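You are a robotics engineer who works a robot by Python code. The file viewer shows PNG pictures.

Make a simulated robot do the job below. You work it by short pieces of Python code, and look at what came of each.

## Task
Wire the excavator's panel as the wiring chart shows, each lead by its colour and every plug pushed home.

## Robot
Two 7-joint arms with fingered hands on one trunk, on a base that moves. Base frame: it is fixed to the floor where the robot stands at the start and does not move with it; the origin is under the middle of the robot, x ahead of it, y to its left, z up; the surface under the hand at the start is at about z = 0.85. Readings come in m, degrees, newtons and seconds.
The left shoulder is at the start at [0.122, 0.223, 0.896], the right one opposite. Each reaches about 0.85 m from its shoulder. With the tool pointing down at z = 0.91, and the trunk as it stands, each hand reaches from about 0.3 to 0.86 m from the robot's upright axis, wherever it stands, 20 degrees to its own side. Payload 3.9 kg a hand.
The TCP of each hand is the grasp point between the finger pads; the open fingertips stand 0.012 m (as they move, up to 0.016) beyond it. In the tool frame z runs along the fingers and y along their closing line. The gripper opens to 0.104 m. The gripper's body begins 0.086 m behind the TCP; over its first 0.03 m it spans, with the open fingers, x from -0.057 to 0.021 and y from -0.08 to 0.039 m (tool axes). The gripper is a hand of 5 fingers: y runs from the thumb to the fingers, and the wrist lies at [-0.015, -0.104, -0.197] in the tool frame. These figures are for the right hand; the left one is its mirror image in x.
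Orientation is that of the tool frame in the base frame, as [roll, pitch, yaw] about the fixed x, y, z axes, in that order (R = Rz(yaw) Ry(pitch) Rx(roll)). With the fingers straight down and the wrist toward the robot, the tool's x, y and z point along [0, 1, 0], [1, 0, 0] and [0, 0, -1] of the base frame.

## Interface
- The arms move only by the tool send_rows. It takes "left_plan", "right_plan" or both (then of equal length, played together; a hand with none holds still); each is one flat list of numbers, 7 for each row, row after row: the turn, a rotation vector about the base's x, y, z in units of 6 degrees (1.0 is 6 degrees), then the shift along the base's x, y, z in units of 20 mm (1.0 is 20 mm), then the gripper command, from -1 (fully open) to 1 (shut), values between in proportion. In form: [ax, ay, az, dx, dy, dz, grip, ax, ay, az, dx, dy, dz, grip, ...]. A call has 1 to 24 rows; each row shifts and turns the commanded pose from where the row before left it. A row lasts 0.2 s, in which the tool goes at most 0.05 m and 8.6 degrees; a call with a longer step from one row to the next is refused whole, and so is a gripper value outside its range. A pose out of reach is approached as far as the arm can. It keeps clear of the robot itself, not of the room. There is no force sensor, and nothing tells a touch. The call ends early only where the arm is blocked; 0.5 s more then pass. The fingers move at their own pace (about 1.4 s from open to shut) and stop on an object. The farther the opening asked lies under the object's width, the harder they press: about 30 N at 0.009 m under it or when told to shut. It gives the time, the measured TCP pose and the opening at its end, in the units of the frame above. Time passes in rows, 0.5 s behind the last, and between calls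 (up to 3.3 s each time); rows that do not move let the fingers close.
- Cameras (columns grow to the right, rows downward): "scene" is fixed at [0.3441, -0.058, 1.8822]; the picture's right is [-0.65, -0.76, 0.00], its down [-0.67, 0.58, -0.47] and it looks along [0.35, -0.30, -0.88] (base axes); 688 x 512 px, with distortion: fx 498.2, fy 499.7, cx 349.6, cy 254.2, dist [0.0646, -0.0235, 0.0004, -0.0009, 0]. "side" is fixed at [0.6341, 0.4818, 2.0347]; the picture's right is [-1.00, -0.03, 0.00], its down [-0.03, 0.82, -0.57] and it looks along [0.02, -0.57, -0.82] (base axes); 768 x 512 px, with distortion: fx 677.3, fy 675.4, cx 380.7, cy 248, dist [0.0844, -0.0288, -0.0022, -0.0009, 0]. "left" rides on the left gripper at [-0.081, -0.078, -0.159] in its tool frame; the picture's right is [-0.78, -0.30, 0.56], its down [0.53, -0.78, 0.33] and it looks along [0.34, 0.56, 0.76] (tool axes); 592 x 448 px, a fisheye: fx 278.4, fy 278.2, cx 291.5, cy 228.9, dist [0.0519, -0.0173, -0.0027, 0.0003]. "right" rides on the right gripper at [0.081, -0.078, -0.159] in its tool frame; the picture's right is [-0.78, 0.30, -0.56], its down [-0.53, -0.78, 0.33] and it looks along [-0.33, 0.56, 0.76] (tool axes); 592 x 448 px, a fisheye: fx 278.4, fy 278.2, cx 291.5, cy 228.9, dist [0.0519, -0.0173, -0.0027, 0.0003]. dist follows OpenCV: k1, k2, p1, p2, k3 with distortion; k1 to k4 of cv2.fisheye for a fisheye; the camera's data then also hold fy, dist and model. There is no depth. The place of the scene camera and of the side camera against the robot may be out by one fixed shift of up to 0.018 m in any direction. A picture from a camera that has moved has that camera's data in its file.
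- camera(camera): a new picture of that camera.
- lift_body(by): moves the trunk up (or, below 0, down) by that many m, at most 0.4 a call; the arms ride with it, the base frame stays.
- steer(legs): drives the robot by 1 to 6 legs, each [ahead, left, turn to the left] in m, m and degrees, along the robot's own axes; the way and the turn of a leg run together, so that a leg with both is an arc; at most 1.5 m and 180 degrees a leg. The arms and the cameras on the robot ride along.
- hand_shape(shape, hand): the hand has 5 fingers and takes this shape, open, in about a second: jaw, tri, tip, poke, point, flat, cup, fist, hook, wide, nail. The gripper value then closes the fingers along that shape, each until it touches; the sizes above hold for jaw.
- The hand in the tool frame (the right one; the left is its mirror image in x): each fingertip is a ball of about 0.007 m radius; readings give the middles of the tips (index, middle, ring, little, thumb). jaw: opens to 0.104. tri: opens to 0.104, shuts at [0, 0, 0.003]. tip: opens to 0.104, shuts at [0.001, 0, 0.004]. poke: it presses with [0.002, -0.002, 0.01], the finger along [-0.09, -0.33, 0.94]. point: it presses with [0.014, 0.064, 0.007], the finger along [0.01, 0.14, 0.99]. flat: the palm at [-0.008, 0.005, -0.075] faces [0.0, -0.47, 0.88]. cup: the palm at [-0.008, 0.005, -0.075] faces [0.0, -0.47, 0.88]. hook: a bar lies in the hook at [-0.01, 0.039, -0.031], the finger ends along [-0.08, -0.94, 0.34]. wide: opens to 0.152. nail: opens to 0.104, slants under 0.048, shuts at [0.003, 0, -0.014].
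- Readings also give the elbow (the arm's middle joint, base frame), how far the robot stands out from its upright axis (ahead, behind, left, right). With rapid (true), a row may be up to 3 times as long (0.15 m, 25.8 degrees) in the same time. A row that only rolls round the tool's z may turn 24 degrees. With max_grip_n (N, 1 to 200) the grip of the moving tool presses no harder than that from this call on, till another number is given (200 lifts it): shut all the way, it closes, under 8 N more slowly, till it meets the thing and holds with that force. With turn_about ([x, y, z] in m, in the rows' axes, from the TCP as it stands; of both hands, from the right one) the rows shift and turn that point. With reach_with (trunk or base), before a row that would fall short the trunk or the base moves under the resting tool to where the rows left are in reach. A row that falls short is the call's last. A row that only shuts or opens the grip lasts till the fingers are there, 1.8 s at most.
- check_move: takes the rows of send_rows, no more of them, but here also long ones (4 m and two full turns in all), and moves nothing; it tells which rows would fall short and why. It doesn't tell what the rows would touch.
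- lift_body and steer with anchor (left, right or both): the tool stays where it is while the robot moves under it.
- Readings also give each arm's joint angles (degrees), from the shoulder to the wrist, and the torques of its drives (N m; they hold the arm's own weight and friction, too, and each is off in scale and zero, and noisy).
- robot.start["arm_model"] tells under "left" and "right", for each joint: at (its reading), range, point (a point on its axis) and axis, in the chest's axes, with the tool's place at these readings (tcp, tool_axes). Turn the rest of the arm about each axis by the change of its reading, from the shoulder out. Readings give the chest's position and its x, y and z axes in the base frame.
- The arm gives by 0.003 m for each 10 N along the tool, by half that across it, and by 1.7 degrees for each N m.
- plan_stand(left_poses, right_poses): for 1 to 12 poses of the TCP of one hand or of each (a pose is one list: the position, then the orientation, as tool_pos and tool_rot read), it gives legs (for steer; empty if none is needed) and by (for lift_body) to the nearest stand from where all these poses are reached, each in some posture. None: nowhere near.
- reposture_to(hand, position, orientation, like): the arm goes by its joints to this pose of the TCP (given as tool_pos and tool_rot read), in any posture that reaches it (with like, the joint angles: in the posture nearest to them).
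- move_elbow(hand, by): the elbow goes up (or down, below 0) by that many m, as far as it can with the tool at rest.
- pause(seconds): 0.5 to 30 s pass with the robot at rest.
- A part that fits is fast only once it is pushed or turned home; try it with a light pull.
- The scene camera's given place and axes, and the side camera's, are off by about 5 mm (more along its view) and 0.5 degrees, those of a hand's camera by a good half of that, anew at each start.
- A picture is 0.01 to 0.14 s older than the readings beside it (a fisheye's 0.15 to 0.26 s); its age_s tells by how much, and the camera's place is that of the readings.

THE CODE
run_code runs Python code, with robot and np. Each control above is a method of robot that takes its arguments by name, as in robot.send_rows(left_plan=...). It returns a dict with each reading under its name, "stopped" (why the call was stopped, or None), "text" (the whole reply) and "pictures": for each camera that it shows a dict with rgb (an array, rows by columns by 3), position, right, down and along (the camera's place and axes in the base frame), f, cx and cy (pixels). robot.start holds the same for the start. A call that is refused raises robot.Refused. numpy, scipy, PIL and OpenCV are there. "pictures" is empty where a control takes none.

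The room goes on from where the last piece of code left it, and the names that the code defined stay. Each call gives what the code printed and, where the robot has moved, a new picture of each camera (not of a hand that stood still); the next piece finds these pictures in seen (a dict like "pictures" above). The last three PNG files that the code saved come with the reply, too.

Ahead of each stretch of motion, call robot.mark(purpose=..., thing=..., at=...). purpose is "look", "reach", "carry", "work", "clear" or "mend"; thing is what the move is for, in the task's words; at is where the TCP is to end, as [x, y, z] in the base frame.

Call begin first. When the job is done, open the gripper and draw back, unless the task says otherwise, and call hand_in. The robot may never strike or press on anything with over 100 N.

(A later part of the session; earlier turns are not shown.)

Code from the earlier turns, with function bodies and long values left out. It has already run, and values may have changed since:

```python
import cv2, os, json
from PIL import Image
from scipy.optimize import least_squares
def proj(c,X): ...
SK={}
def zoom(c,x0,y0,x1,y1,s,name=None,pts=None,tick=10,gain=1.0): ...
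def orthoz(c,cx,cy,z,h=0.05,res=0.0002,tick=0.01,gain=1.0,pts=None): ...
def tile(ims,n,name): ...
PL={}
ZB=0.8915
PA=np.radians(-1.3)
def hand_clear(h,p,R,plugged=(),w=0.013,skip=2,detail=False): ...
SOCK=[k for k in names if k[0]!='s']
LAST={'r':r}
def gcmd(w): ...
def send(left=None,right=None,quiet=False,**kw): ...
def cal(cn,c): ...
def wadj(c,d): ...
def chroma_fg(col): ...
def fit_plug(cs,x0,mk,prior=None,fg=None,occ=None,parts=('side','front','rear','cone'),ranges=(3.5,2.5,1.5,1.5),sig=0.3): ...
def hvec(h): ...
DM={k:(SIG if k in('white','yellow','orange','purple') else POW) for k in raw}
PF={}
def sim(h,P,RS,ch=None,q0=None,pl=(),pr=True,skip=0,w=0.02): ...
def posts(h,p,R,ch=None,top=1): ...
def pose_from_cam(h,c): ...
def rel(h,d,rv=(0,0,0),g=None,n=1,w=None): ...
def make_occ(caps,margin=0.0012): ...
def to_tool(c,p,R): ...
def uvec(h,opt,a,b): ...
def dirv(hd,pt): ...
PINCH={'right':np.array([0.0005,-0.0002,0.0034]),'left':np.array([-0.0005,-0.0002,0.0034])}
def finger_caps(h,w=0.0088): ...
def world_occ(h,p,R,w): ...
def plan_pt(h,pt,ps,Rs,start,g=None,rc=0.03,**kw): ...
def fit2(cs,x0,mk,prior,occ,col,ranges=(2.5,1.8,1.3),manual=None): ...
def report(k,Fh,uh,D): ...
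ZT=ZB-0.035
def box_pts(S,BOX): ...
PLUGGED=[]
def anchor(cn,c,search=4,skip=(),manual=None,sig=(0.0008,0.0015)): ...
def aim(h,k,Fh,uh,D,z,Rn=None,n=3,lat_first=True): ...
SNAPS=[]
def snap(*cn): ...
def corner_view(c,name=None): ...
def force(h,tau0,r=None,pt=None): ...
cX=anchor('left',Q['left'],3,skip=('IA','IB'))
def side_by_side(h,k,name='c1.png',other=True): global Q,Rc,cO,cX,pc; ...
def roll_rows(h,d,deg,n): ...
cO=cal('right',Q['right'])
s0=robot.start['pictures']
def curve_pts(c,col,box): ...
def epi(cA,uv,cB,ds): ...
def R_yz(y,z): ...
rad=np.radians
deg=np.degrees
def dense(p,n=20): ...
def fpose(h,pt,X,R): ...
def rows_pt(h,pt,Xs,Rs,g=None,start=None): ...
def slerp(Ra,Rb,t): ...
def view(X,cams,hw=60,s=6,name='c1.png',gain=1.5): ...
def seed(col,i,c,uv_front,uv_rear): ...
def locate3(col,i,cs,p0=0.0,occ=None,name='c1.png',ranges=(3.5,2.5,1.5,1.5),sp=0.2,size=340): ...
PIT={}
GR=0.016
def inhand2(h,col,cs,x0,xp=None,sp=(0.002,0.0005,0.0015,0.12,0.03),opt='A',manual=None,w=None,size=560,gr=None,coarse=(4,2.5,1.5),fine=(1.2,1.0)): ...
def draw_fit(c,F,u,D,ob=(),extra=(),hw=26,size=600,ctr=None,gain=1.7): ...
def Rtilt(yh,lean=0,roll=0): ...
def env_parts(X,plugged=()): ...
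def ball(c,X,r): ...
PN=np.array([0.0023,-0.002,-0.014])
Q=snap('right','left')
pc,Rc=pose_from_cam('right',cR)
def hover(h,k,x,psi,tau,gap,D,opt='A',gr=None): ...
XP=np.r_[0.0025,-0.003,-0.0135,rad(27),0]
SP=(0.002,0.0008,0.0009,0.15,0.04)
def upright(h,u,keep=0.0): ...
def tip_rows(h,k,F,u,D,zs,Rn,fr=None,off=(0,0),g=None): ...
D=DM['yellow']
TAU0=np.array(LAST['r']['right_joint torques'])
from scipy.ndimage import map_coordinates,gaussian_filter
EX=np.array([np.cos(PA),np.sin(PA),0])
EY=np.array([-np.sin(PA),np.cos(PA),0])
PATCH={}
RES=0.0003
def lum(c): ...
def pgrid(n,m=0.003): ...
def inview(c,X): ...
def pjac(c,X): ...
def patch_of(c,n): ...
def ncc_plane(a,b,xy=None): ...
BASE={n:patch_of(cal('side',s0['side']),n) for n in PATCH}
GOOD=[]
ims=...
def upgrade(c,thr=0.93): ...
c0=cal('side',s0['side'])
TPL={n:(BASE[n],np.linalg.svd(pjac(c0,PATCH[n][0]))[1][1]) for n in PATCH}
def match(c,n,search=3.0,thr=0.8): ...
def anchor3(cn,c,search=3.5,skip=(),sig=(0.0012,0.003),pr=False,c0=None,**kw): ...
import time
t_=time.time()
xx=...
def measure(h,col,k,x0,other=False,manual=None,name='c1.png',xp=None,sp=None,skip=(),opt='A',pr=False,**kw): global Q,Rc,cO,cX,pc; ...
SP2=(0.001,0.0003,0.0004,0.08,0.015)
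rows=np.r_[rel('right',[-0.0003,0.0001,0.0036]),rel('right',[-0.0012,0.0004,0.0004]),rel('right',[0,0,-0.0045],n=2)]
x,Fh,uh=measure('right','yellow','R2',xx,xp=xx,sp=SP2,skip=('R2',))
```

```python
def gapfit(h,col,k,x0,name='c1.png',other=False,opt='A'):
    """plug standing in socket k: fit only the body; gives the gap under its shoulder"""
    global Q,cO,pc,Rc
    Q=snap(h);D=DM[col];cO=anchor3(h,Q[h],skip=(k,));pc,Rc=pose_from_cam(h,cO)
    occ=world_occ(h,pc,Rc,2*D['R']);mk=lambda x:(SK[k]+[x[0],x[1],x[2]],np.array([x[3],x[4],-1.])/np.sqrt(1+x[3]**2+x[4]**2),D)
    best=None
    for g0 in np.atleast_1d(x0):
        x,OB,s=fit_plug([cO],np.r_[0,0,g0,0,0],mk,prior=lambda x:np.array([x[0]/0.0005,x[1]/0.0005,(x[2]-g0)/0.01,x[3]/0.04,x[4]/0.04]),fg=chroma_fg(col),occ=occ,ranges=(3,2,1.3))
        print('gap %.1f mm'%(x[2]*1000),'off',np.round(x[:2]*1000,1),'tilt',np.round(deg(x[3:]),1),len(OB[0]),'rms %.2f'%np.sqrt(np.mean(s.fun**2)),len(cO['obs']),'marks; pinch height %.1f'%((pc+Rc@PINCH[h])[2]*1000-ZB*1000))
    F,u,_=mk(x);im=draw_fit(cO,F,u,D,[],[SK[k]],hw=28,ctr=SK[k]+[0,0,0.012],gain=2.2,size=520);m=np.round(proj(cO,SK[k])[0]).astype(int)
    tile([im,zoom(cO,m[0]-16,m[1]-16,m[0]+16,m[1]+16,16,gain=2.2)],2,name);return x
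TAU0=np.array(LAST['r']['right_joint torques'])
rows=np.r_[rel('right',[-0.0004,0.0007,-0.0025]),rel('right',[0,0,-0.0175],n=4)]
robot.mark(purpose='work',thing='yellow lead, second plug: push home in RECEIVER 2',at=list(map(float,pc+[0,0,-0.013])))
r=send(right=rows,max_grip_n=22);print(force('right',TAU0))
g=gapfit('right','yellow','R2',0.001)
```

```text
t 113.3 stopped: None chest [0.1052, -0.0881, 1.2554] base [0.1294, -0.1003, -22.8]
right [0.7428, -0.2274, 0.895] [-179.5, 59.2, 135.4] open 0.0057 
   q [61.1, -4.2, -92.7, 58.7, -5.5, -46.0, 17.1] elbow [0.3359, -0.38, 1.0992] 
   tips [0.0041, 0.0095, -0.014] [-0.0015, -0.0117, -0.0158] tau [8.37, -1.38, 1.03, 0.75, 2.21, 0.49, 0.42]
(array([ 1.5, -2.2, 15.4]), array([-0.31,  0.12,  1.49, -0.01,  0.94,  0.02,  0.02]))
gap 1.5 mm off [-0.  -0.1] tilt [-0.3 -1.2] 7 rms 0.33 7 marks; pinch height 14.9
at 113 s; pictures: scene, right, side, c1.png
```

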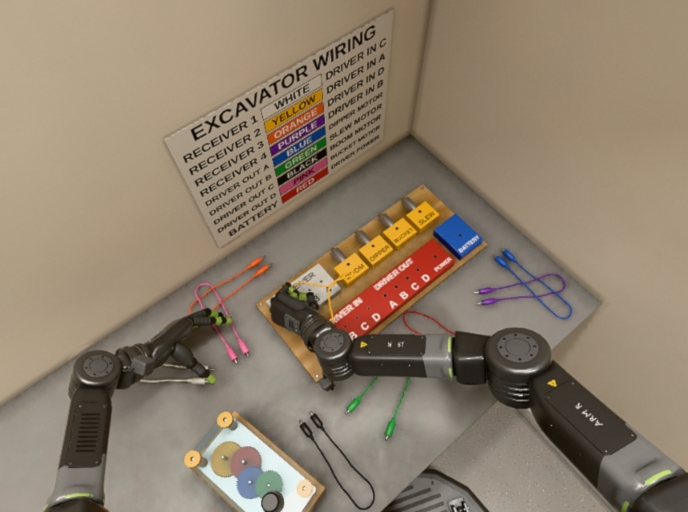

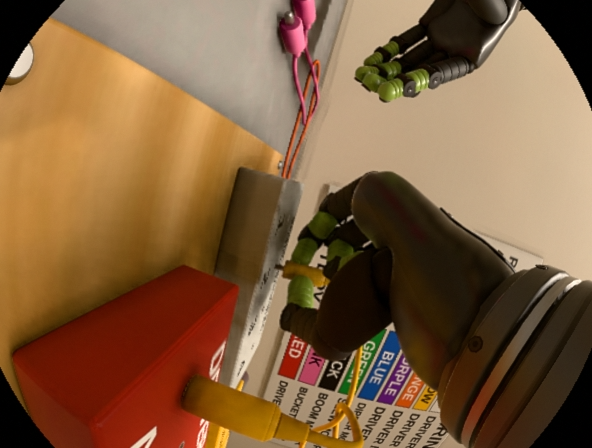

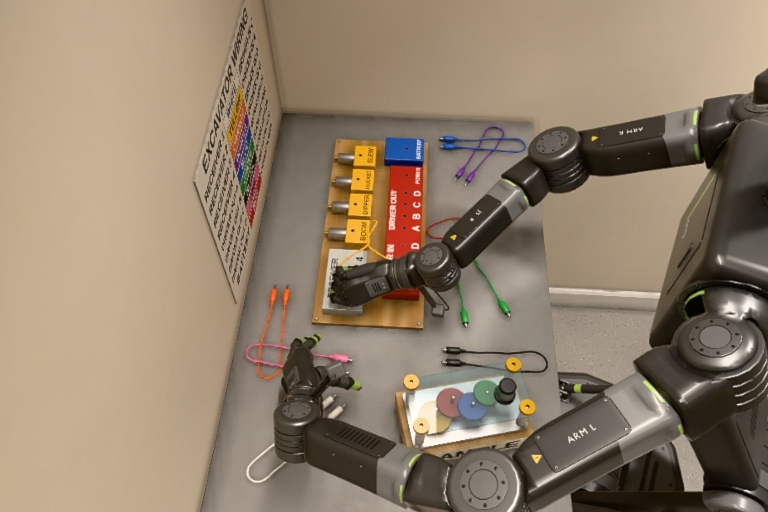

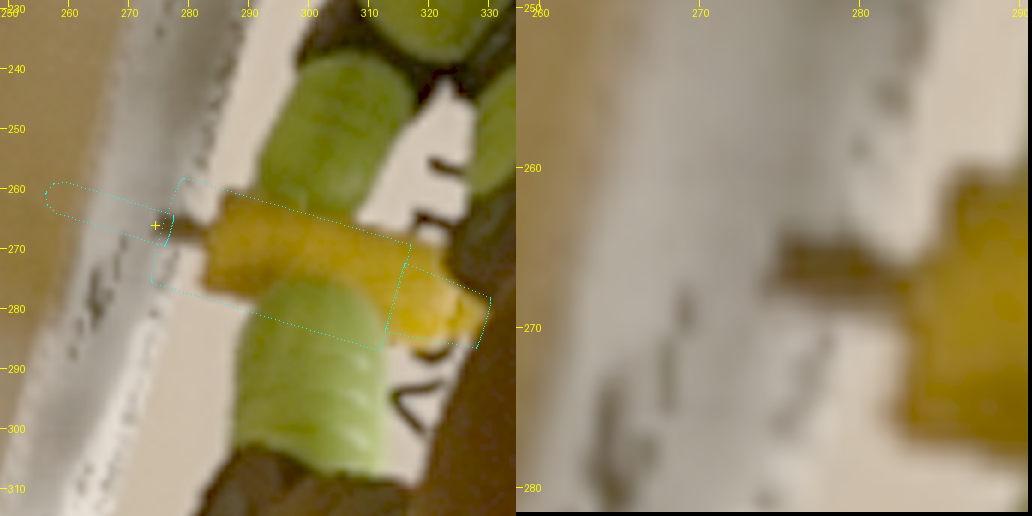

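```python
robot.mark(purpose='work',thing='yellow lead, second plug: press home in RECEIVER 2',at=list(map(float,pc+[0,0,0.014])))
print('pinch vs socket',np.round((pc+Rc@PN-SK['R2'])*1000,1))
rows=np.r_[rel('right',[0,0,0.007],g=gcmd(0.016)),rel('right',[0,0,0.0225],g=gcmd(0.016),n=2),rel('right',[0,0,0],g=1)]
r=send(right=rows,max_grip_n=12);TAU0=np.array(r['right_joint torques'])
g=gapfit('right','yellow','R2',0.006)
```

```text
pinch vs socket [ 1.1  1.3 14.9]
t 115.4 stopped: None chest [0.1079, -0.0871, 1.2575] base [0.1294, -0.1003, -22.7]
right [0.7432, -0.2301, 0.9172] [-178.6, 58.7, 136.3] open 0.0049 
   q [63.0, -2.7, -91.7, 63.0, -1.9, -48.8, 14.1] elbow [0.3398, -0.3866, 1.109] 
   tips [0.0035, 0.0063, -0.0141] [0.0031, -0.0116, -0.0159] tau [18.86, -2.42, 4.22, 2.77, -0.76, 0.23, -0.01]
gap 6.6 mm off [0.3 0.3] tilt [2.4 0.5] 34 rms 0.73 10 marks; pinch height 35.3
at 115 s; pictures: scene, right, side, c1.png
```

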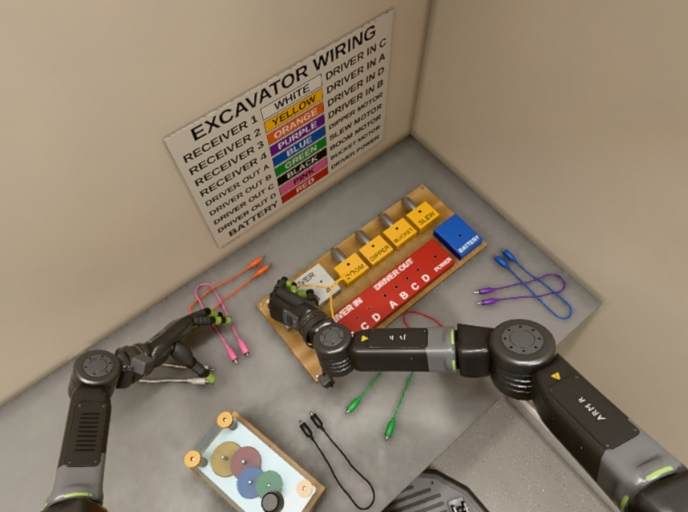

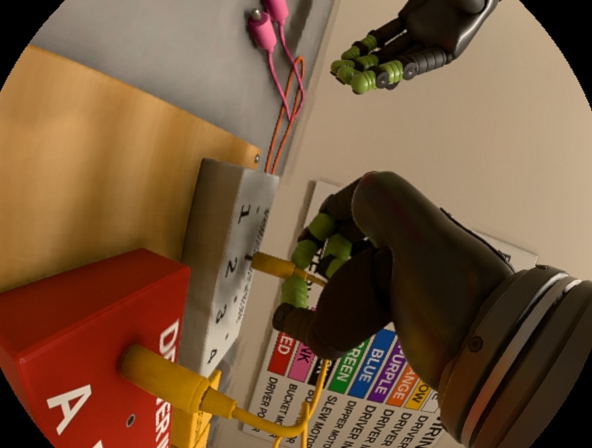

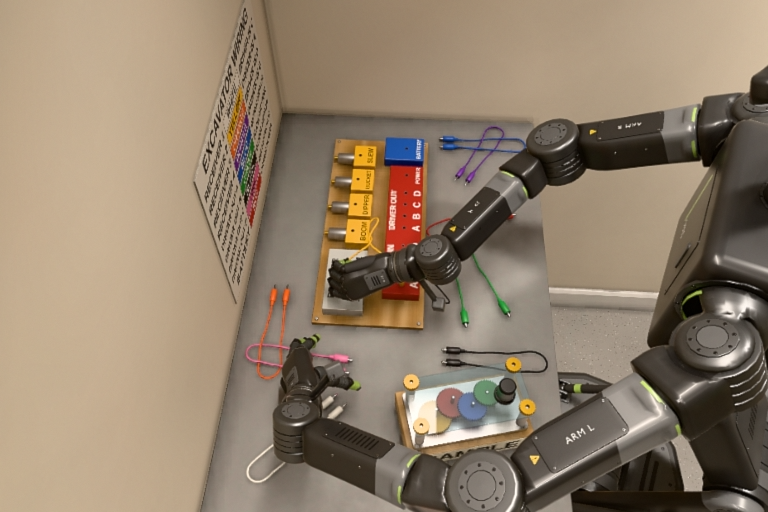

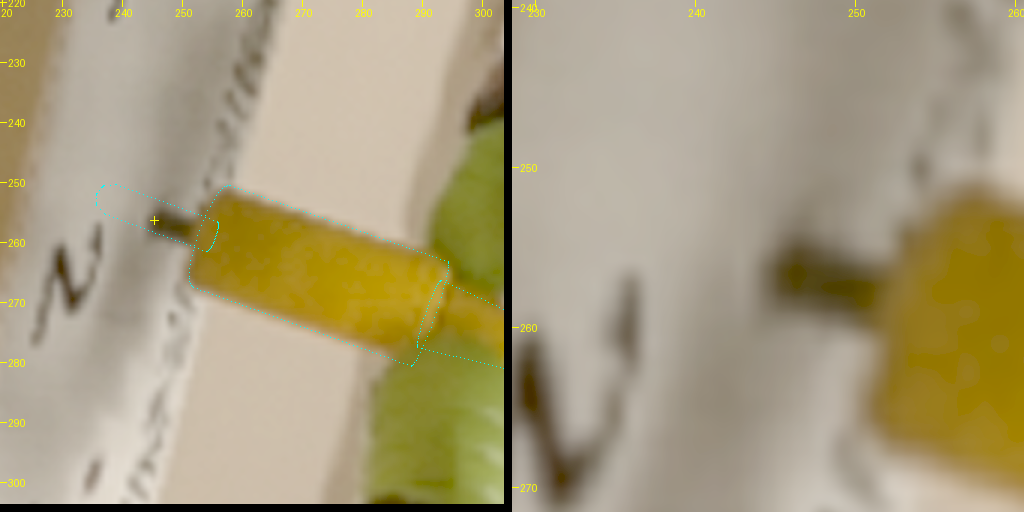

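```python
r=send(right=rel('right',[0,0,-0.020],n=4),max_grip_n=14);print(force('right',TAU0))
g=gapfit('right','yellow','R2',[0.0,0.004])
```

```text
t 116.6 stopped: None chest [0.1058, -0.0877, 1.2562] base [0.1294, -0.1003, -22.7]
right [0.7443, -0.2281, 0.9098] [-179.9, 59.0, 135.2] open 0.003 
   q [61.8, -3.5, -91.5, 60.7, -4.0, -47.1, 15.2] elbow [0.3353, -0.3827, 1.1039] 
   tips [0.0031, 0.0052, -0.0147] [-0.0001, -0.0112, -0.0154] tau [3.07, -0.27, -0.52, 0.58, 3.63, -0.13, 0.43]
(array([ 6.3, -0.8, 21.4]), array([-1.08, -0.59,  1.8 , -0.39,  0.77, -0.14, -0.03]))
gap 1.2 mm off [2.5 0. ] tilt [-1.6 -0.7] 21 rms 1.16 9 marks; pinch height 27.0
gap 6.7 mm off [0.3 1.3] tilt [-0.2  2. ] 15 rms 0.93 9 marks; pinch height 27.0
at 117 s; pictures: scene, right, side, c1.png
```

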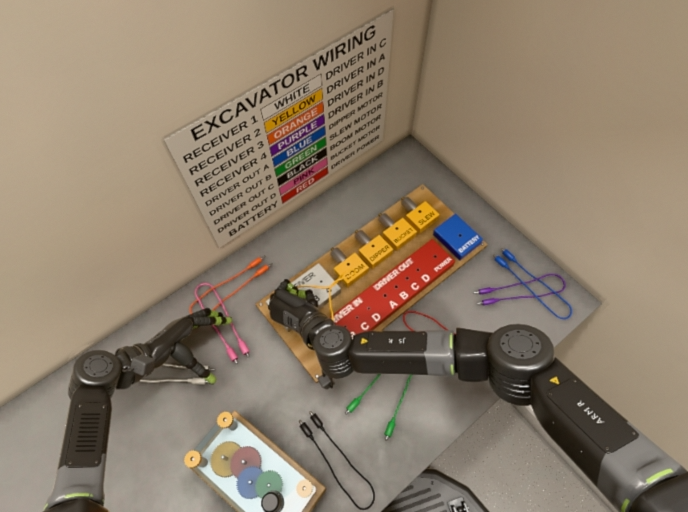

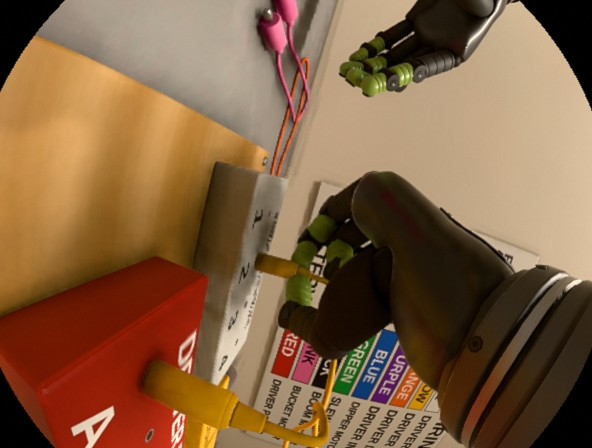

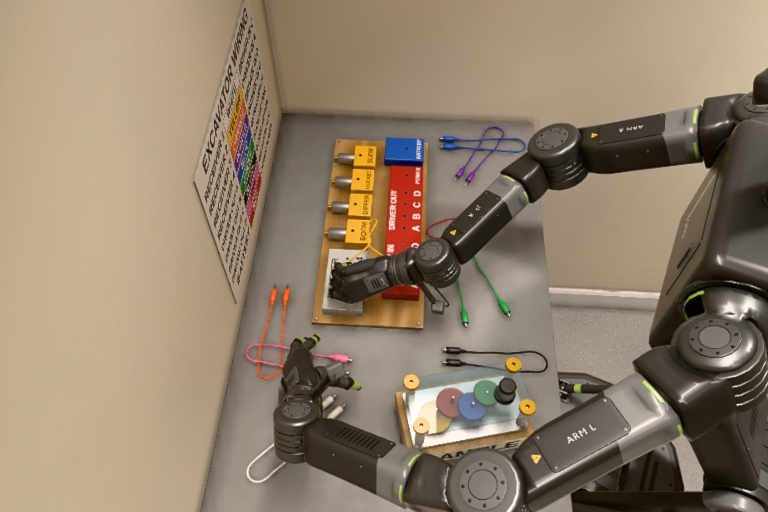

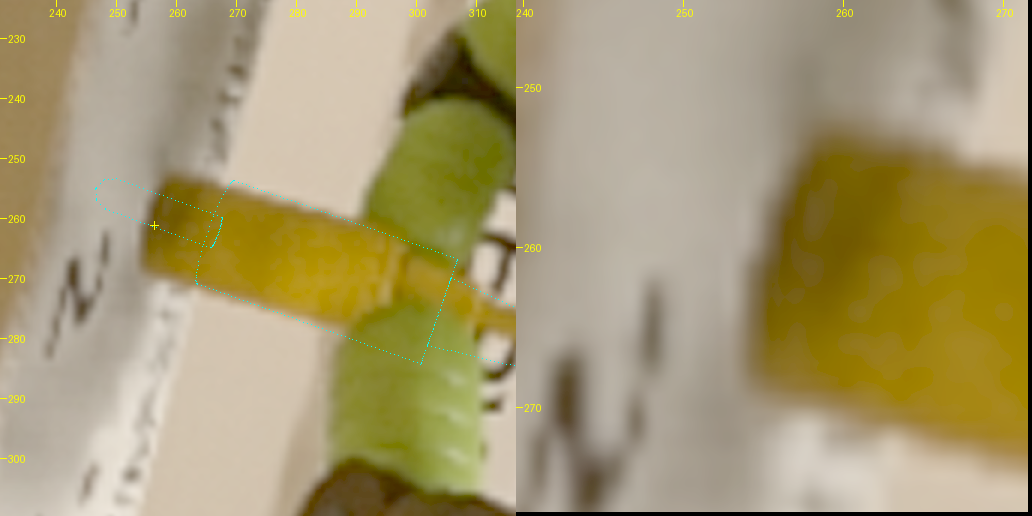

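```python
def gap_est(c,k,col,pr=True):
    """gap under the shoulder of the plug standing in k, from the edges of its two ends"""
    D=DM[col];img=np.sqrt(c['rgb'].astype(np.float32)*255);u=np.array([0,0,-1.]);v=(c['position']-SK[k])*[1,1,0];v/=np.linalg.norm(v);s_=np.array([-v[1],v[0],0])
    zs=np.arange(-0.006,0.045,0.0001);pf=[]
    for t in(-50,-35,35,50):
        uv=proj(c,SK[k]+D['R']*(np.cos(rad(t))*v+np.sin(rad(t))*s_)+np.outer(zs,[0,0,1])).astype(np.float32)
        pf.append(cv2.remap(img,uv[None,:,0].copy(),uv[None,:,1].copy(),cv2.INTER_CUBIC)[0])
    pf=np.mean(pf,0);g=np.linalg.norm(np.gradient(gaussian_filter(pf,(3,0)),axis=0),axis=1)*10;m=zs<0.0135
    i=[j for j in range(1,m.sum()) if g[j]>g[j-1] and g[j]>=g[j+1]];i=sorted(i,key=lambda j:-g[j])[:3]
    if pr: print('edges at',[(round(zs[j]*1000,1),round(float(g[j]))) for j in i])
    return zs[i[0]]
gap_est(cO,'R2','yellow')
robot.mark(purpose='work',thing='yellow plug in RECEIVER 2: light pull',at=list(map(float,pc+[0,0,0.003])))
r=send(right=np.r_[rel('right',[0,0,0.010],n=2),rel('right',[0,0,0.0045])],max_grip_n=8);print(force('right',TAU0))
Q=snap('right');cO=anchor3('right',Q['right'],skip=('R2',));pc,Rc=pose_from_cam('right',cO);gp=gap_est(cO,'R2','yellow');print('pinch height',(pc+Rc@PN)[2]-ZB)
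m=np.round(proj(cO,SK['R2']+[0,0,0.012])[0]).astype(int);a=zoom(cO,m[0]-35,m[1]-25,m[0]+45,m[1]+25,7,gain=2.2,pts=list(proj(cO,[SK['R2']])))
q=[q for q,r_ in SNAPS if 'side' in q and 'scene' in q and abs(r_['t']-91)<0.2][0];cD=cal('side',q['side']);cS=cal('scene',s0['scene'])
q2=[q for q,r_ in SNAPS if 'scene' in q and abs(r_['t']-82.2)<0.2][0]
for i in(0,1): print(PL['red',i])
tile([a,orthoz(cal('side',q2['side']),0.41,-0.45,ZT+0.0064,0.06,0.0003),orthoz(cal('scene',q2['scene']),0.41,-0.45,ZT+0.0064,0.06,0.0003)],3,'c1.png')
```

```text
edges at [(np.float64(0.3), 83), (np.float64(-3.9), 61), (np.float64(-2.9), 43)]
t 117.7 stopped: None chest [0.1081, -0.0883, 1.256] base [0.1294, -0.1003, -22.7]
right [0.7434, -0.2297, 0.9116] [-178.8, 58.6, 136.0] open 0.0009 
   q [62.2, -2.9, -91.3, 62.3, -2.8, -48.2, 14.2] elbow [0.3359, -0.3911, 1.1027] 
   tips [0.003, 0.0056, -0.0131] [0.0013, -0.0114, -0.0145] tau [17.67, -2.99, 3.48, 3.15, -0.41, -0.13, 0.03]
(array([ 5.2,  0.1, -0.5]), array([ 0.14, -0.48, -0.14, -0.24, -0.02, -0.12,  0.01]))
edges at [(np.float64(0.2), 77), (np.float64(-4.5), 57), (np.float64(-3.2), 41)]
pinch height 0.029774522576830442
(array([ 0.393, -0.433,  0.861]), np.float64(-165.96375653207352))
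(array([ 0.4  , -0.458,  0.861]), np.float64(-163.73979529168807))
at 118 s; pictures: scene, side, c1.png
```

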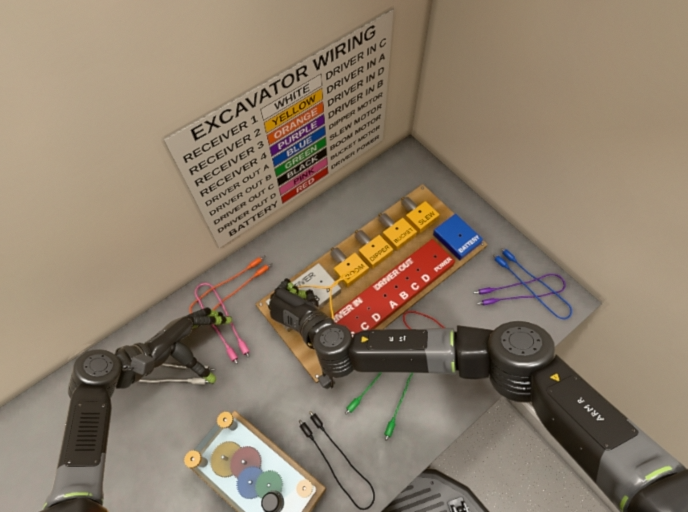

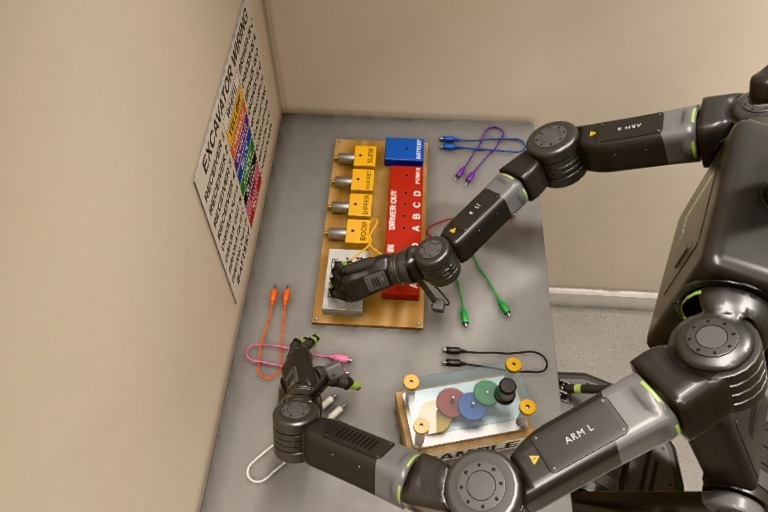

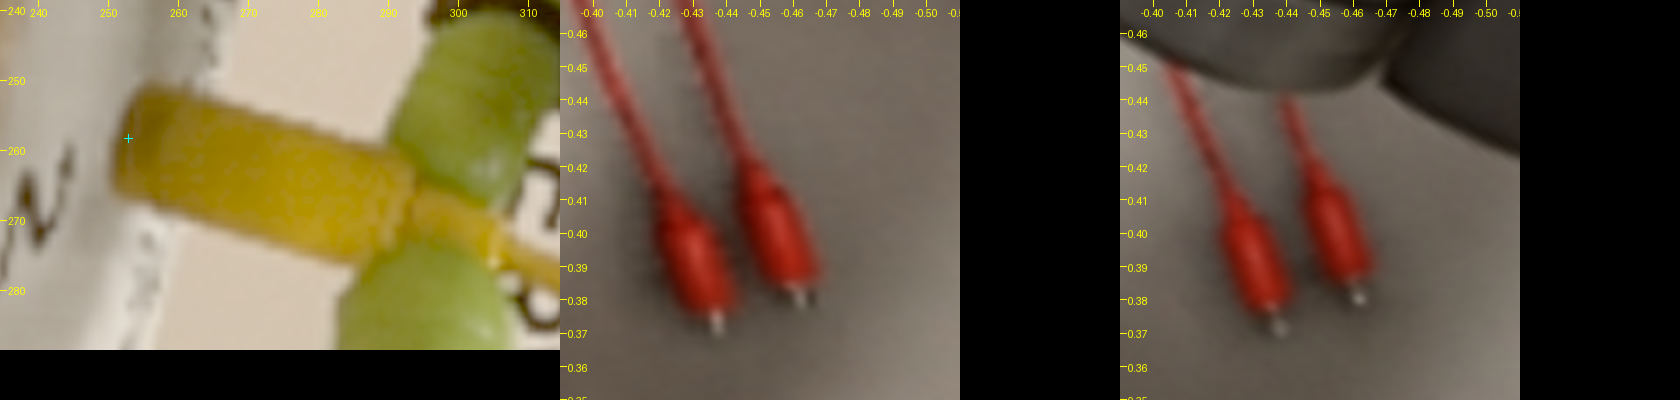

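```python
PLUGGED.append('R2')
for i in(0,1):
    c_,h_=PL['red',i];PF['red',i]=(np.r_[(c_+hvec(rad(h_))*0.012)[:2],ZT+0.0064],rad(h_))
    locate3('red',i,[cal('side',q2['side']),cal('scene',q2['scene'])],sp=0.01,name=None)
def gpt(col,i):
    F,hd=PF[col,i];return F-dirv(hd,PIT.get((col,i),0))*GR
GR=0.016;G=gpt('red',1);hd=PF['red',1][1];yv=hvec(hd-np.pi/2);print(G,(gpt('red',0)-G)@yv,(gpt('red',0)-G)@hvec(hd))
IDX=np.array([0.0,0.0435,0.0044]);Rg=Rtilt(deg(hd)-90,27,0);S0=G+yv*0.0138;S0[2]=ZT+0.009
def withdraw(h,p0,R0,back=0.035,up=0.015,w=0.02):
    d=-R0[:,2]*back+[0,0,up];rows=np.r_[rel(h,[0,0,0],g=gcmd(w)),rel(h,d,g=gcmd(w),n=2,w=[.35,.65])];return rows,p0+d
p0,R0=pc+[0,0,0.0035],Rc;rowsW,p1=withdraw('right',p0,R0);X=p1+R0@IDX
rows,P,RS=plan_pt('right',IDX,[X+[-0.03,0.0,0.07],[0.56,-0.30,1.03],S0+[0.02,0.015,0.09],S0+[0,0,0.03]],[R0,slerp(R0,Rg,.45),slerp(R0,Rg,.92),Rg],(p1,R0),rc=0.05,e0=0.8)
rows[:,6]=np.interp(np.arange(len(rows)),[0,5,10],[gcmd(0.02),gcmd(0.02),gcmd(0.075)])
q_=sim('right',P,RS,pl=PLUGGED);posts('right',S0-Rg@IDX,Rg);print(hand_clear('right',G-Rg@PN+[0,0,0.001],Rg,PLUGGED,0.021,2,True))
```

```text
red 0 [ 0.3794 -0.4351  0.8577] [-159.6   -0.2] moved [-1.9  0.9  0.2] [46, 46] rms 0.34
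red 1 [ 0.3879 -0.4596  0.8577] [-159.7   -0.2] moved [-0.6  1.8  0.2] [46, 46] rms 0.38
[ 0.4029 -0.454   0.8578] 0.025971754201766256 -0.0005851957811372809
right 18 rows; joint margin [23 27 32 38 42 40 40 41 38 35 31 26 20 14 12 11 10 11] 
 arm [179 197 211 181 155 135 119 107 100  93  90  89  91  94  98 105 114 118] 
 hand [ 56  86 102 105 108 116 128 144 157 154 151 150 142 129 111  80  58  50] 
 q end [  73.   29.  -95.   55.  115. -104.  -98.]
   [  81.   23. -124.   50.  136.  -93. -108.] margin 22 clear 138 [ 0.2932 -0.5294  1.1965]
   [  81.   23. -124.   50.  -44.   93.   72.] margin 22 clear 138 [ 0.2932 -0.5294  1.1965]
{'table': (3.9, 6)}
at 118 s; pictures: none, as the robot has not moved
```

```python
r=send(right=rel('right',[0,0,0.0035]),max_grip_n=8,quiet=True);print('pull',force('right',TAU0)[0])
robot.mark(purpose='clear',thing='yellow plug in RECEIVER 2',at=list(map(float,p1)))
r=send(right=rowsW,quiet=True);Qw=snap('right')
robot.mark(purpose='reach',thing='red lead, first plug',at=list(map(float,S0-Rg@IDX)))
r=send(right=rows,max_grip_n=20)
cW=anchor3('right',Qw['right'],skip=('R2',));gap_est(cW,'R2','yellow');m=np.round(proj(cW,SK['R2']+[0,0,0.012])[0]).astype(int);a=zoom(cW,m[0]-30,m[1]-30,m[0]+30,m[1]+30,6,gain=2,pts=list(proj(cW,[SK['R2']]))).resize((340,340))
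Q=snap('right','side');cR=anchor3('right',Q['right'],pr=True);pc,Rc=pose_from_cam('right',cR);occ=world_occ('right',pc,Rc,0.075)
ims=locate3('red',0,[cR],sp=0.01,name=None)+locate3('red',1,[cR],sp=0.01,name=None);tile([a]+ims,3,'c1.png')
```

```text
pull [ 5.7  0.2 -7.1]
t 124.1 stopped: None chest [0.1081, -0.0893, 1.2556] base [0.1294, -0.1003, -22.7]
right [0.4147, -0.4796, 0.8955] [179.9, -26.7, -159.4] open 0.0789 
   q [68.9, 30.0, -85.6, 57.1, 108.7, -107.3, -95.4] elbow [0.2521, -0.5534, 1.1505] 
   tips [0.0002, 0.0455, 0.0036] [0.0004, -0.0463, 0.0028] tau [19.62, 1.51, 3.25, 1.12, 0.73, -0.77, 0.02]
edges at [(np.float64(0.6), 81), (np.float64(-5.5), 34), (np.float64(3.3), 11)]
right nudge [-0.8 -1.2 -0.4 -0.5  0.4 -2. ] sd [0.9 0.9 0.9 1.9 2.5 2.1] lIA(-0.0,0.0) tIA(-0.3,-0.1) sIB(0.0,-0.0) lIB(0.1,0.0) lIC(-0.0,0.0)
red 0 [ 0.378  -0.4347  0.8574] [-161.3   -0. ] moved [-1.4  0.3 -0.3] [41] rms 1.10
red 1 [ 0.3869 -0.4596  0.8579] [-161.    -0.1] moved [-1.  -0.   0.1] [44] rms 0.69
at 124 s; pictures: scene, right, side, c1.png
```

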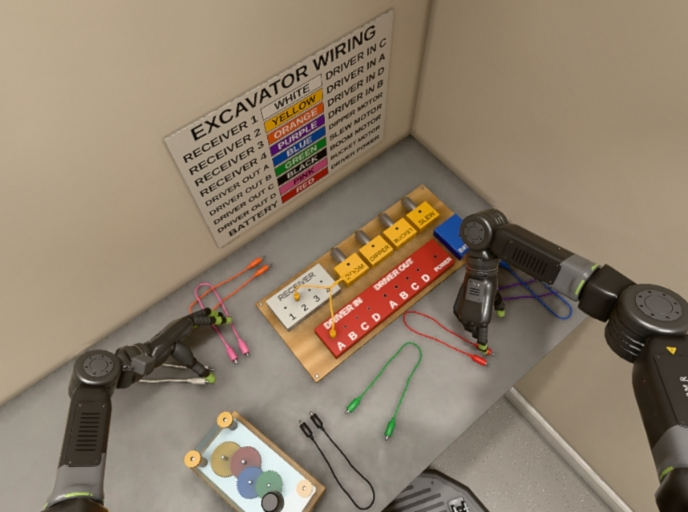

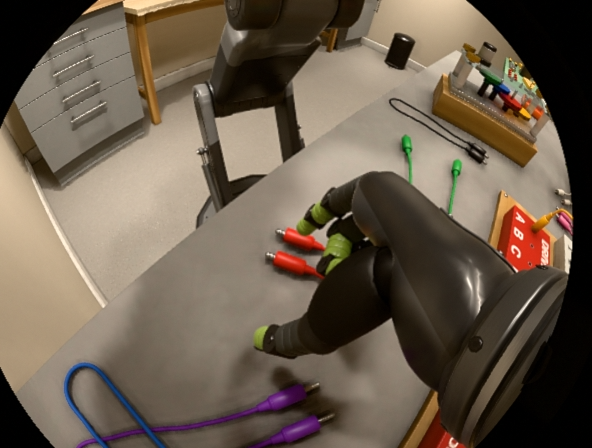

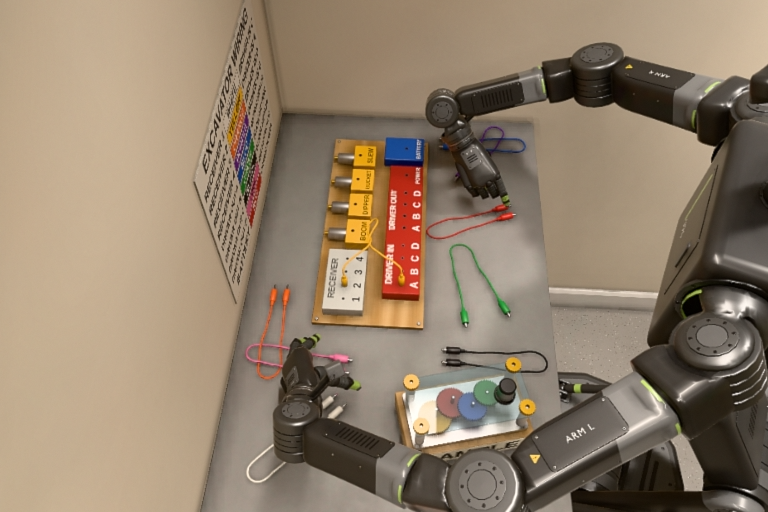

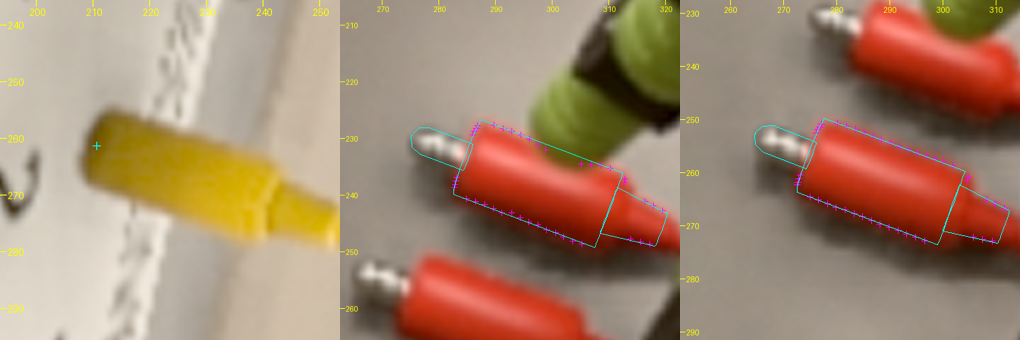

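```python
MIR=lambda h:np.array([1. if h=='right' else -1.,1,1])
def Rt(h,yh,lean=0,roll=0): return Rtilt(yh,lean if h=='right' else -lean,roll)
def yhead(h,hd): return deg(hd)+(-90 if h=='right' else 90)
def part_rows(h,col,i,lean,start,sweep=0.024,gap=0.0138,roll=0,dz=-0.0002):
    """upright index into the gap, push the neighbour away, then come down round the plug with the nails"""
    G=gpt(col,i);hd=PF[col,i][1];R=Rt(h,yhead(h,hd),lean,roll);yv=hvec(rad(yhead(h,hd)));IX=np.array(LAST['r'][h+'_fingertips'][0])+OFF[h];pn=PINCH[h]
    S0=G+yv*gap;S0[2]=ZT+0.0092;X0=start[0]+start[1]@IX
    Xs=[S0+[0,0,0.5*(X0-S0)[2]],S0+[0,0,0.004],S0+yv*0.002,S0+yv*sweep*0.55,S0+yv*sweep]
    r1,P1,R1=rows_pt(h,IX,Xs,[slerp(start[1],R,.7)]+[R]*4,start=start)
    X=P1[-1]+R@pn;T=G+[0,0,dz]
    r2,P2,R2=rows_pt(h,pn,[X+(T-X)*[a,a,b] for a,b in((.15,0),(.5,0),(.9,.15),(1,.55),(1,.9),(1,1))],[R]*6,start=(P1[-1],R),g=[gcmd(w) for w in(0.06,0.045,0.03,0.021,0.021,0.021)])
    return np.r_[r1,r2],P1+P2,R1+R2
OFF={'right':np.array([-0.0003,-0.0014,0.0004]),'left':np.zeros(3)}
def close(h,n=5):
    r=send(**{h:rel(h,[0,0,0],g=1,n=2)},max_grip_n=n,quiet=True);print('closed: opening',r[h+'_opening'],'tips',r[h+'_fingertips'][0],r[h+'_fingertips'][4]);return r[h+'_opening']
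def inlook(h,col,a0,name='c1.png',**kw):
    global Q,cO,pc,Rc
    Q=snap(h);cO=anchor3(h,Q[h]);pc,Rc=pose_from_cam(h,cO);cT=to_tool(cO,pc,Rc);xp=XP*np.r_[MIR(h),1,1];xp[3]=rad(a0)
    x,F,u,OB=inhand2(h,col,[cT],xp,xp,(0.002,0.0008,0.0012,0.1,0.03),**kw);print('pinch z over table %.1f'%((pc+Rc@PINCH[h])[2]*1000-ZT*1000))
    draw_fit(cT,F,u,DM[col],OB[0],hw=34,ctr=F-u*0.008,size=520).save(name);return x,F,u
XP=np.r_[0.0022,-0.0032,-0.0135,rad(27),rad(0.7)]
rows,P,RS=part_rows('right','red',1,27,(pc,Rc));sim('right',P,RS,pr=False)
robot.mark(purpose='reach',thing='red lead, first plug',at=list(map(float,P[-1])))
r=send(right=rows,max_grip_n=20)
close('right');x,Fh,uh=inlook('right','red',27)
```

```text
t 126.8 stopped: None chest [0.1078, -0.0894, 1.2554] base [0.1294, -0.1003, -22.7]
right [0.3977, -0.4536, 0.8446] [-179.5, -27.1, -161.1] open 0.0227 
   q [63.8, 29.5, -87.2, 59.5, 107.4, -100.3, -93.3] elbow [0.2444, -0.5425, 1.1271] 
   tips [0.0031, 0.0165, -0.0142] [0.0019, -0.0207, -0.0151] tau [18.94, 1.76, 3.55, 1.6, 0.85, -0.86, -0.09]
closed: opening 0.0095 tips [0.0028, 0.0105, -0.0146] [0.0037, -0.0142, -0.0151]
pinch [  1.79  -3.09 -16.75] a,b [29.  -0.1] tip [24.35 -3.13 -4.24] [36] rms 0.82
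pinch z over table 7.0
at 128 s; pictures: scene, right, side, c1.png
```

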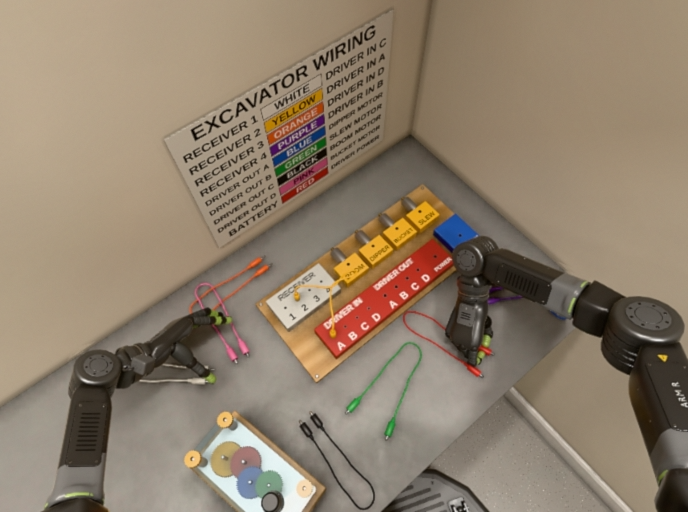

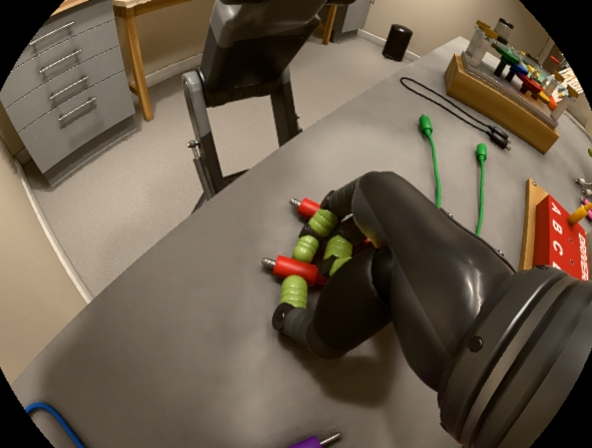

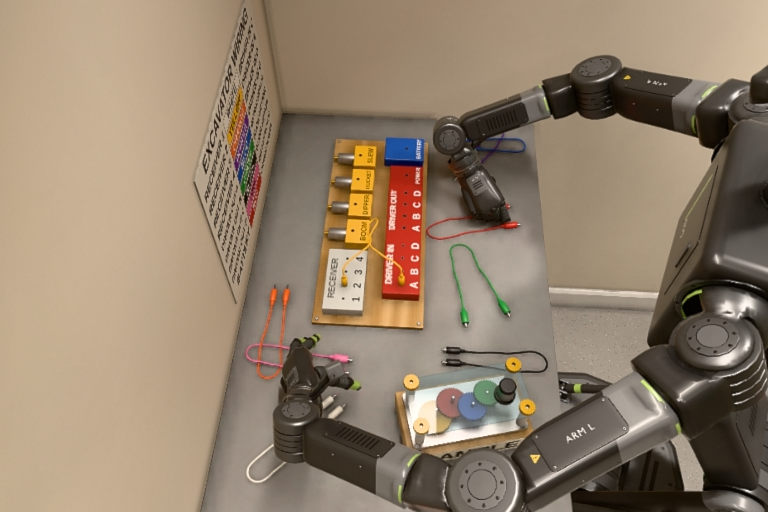

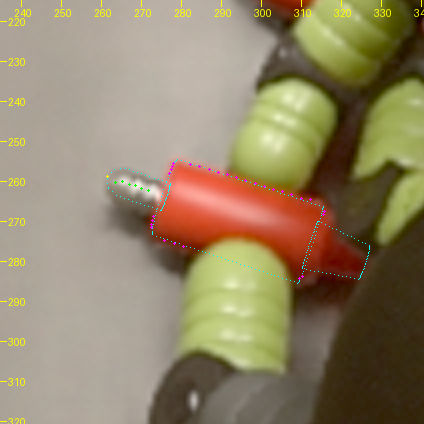

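```python
cT=to_tool(cO,pc,Rc);D0=dict(DM['red'])
def mkD(x):
    D=dict(D0,R=x[5],L=x[6],Lp=x[7]);u=uvec('right','A',x[3],x[4]);return x[:3]+u*GR,u,D
def prior(x):
    F,u,D=mkD(x);Gw=pc+Rc@x[:3];uw=Rc@u
    return np.r_[(Gw[2]-ZT-D['R'])/0.0003,uw[2]/0.01,(x[5:]-[D0['R'],D0['L'],D0['Lp']])/0.002]
occ=make_occ(finger_caps('right',0.0128),0.0006)
xx,OB,s=fit2([cT],np.r_[x[:2],-0.0138,x[3:],D0['R'],D0['L'],D0['Lp']],mkD,prior,occ,'red',(2.5,1.8,1.3))
print(np.round(xx[:3]*1000,2),np.round(deg(xx[3:5]),1),np.round(xx[5:]*1000,2),'bias',s.x[-1]*1000,np.sqrt(np.mean(s.fun**2)))
F_,u_,D_=mkD(xx);tile([draw_fit(cT,F_,u_,D_,OB[0],hw=22,ctr=F_-u_*0.006,size=700,gain=1.3),zoom(cT,255,247,285,277,22,gain=1.2)],2,'c1.png')
```

```text
[  1.21  -1.48 -14.03] [27.3 -4.4] [ 6.54 22.24  9.43] bias -0.04047831601397726 0.9098888422219751
at 128 s; pictures: c1.png
```

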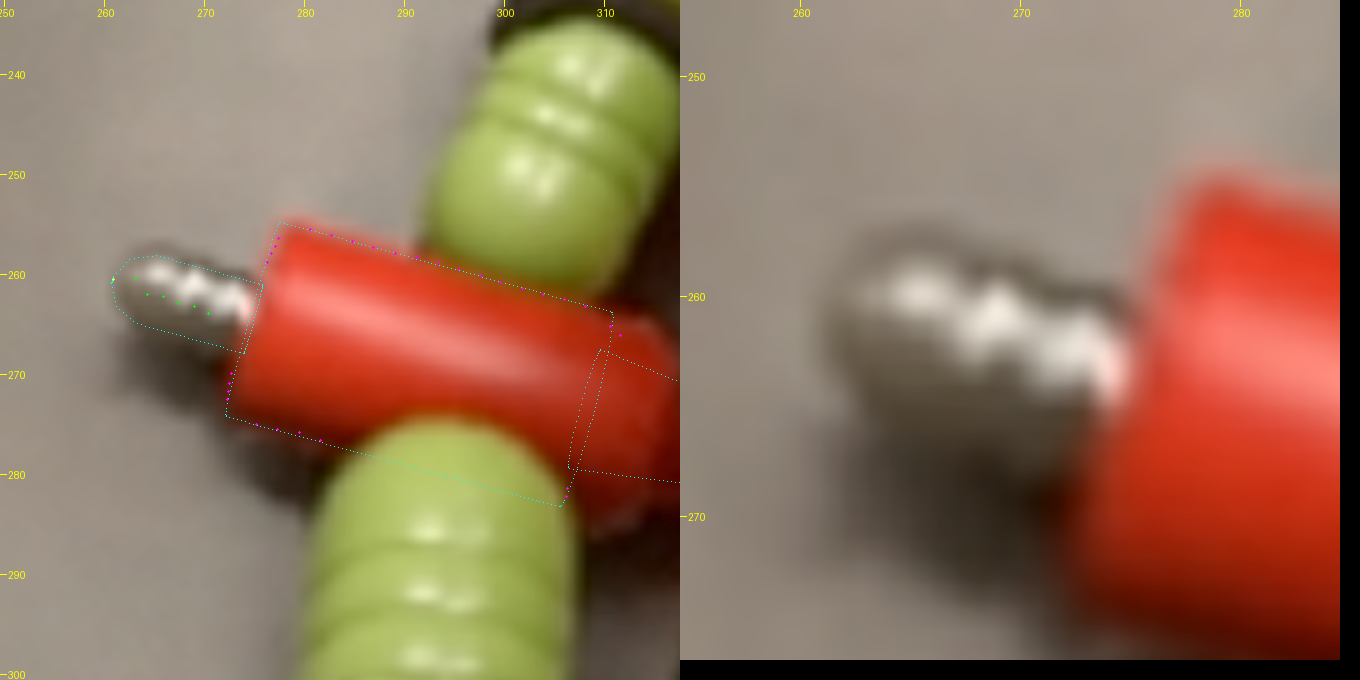

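```python
D0=dict(D0,R=0.0069,L=0.026,Lp=0.0096,rp=0.0027)
xx,OB,s=fit2([cT],np.r_[0.0018,-0.0022,-0.0145,rad(27),rad(-3),D0['R'],D0['L'],D0['Lp']],mkD,prior,occ,'red',(1.6,1.3,1.0))
print(np.round(xx[:3]*1000,2),np.round(deg(xx[3:5]),1),np.round(xx[5:]*1000,2),'bias',s.x[-1]*1000,np.sqrt(np.mean(s.fun**2)))
F_,u_,D_=mkD(xx);a=draw_fit(cT,F_,u_,D_,OB[0],hw=26,ctr=F_-u_*0.008,size=640,gain=1.6)
# the green plugs, seen close by the right camera earlier
q=[q for q,r_ in SNAPS if abs(r_['t']-100.7)<0.2][0];c=anchor3('right',q['right']);ims=[a]
for i,(uf,ur) in enumerate((((192,230),(219,263)),((89,346),(133,375)))):
    seed('green',i,c,uf,ur);F,hd=PF['green',i]
    mk=lambda x:(x[:3],dirv(x[3],0),dict(D0,R=x[4],L=x[5],Lp=x[6]))
    y,OB,s=fit2([c],np.r_[F[:2],ZT+0.007,hd,D0['R'],D0['L'],D0['Lp']],mk,lambda x:np.r_[(x[2]-ZT-x[4])/0.0002,(x[4:]-[D0['R'],D0['L'],D0['Lp']])/0.002],None,'green',(4,3,2,1.3))
    print(y[:3],deg(y[3]),np.round(y[4:]*1000,2),s.x[-1]*1000,np.sqrt(np.mean(s.fun**2)));ims.append(draw_fit(c,*mk(y),OB[0],hw=26,ctr=y[:3]-mk(y)[1]*0.01,size=520,gain=1.2))
tile(ims,3,'c1.png')
```

```text
[  1.15  -1.64 -14.16] [27.3 -2.7] [ 6.63 25.78  9.81] bias -0.018025674742600337 0.6026927617359596
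green 0 [ 0.492  -0.1608  0.8575] 94.29310442730738
[ 0.4913 -0.1618  0.8578] 92.70679996406353 [ 6.77 25.49  8.31] 0.04165600524754047 0.2621642671439889
green 1 [ 0.4069 -0.1886  0.8575] 115.74320955076833
[ 0.4065 -0.1884  0.8578] 116.29447245727455 [ 6.74 25.48 10.02] 0.03776924048103895 0.3467105215925892
at 128 s; pictures: c1.png
```

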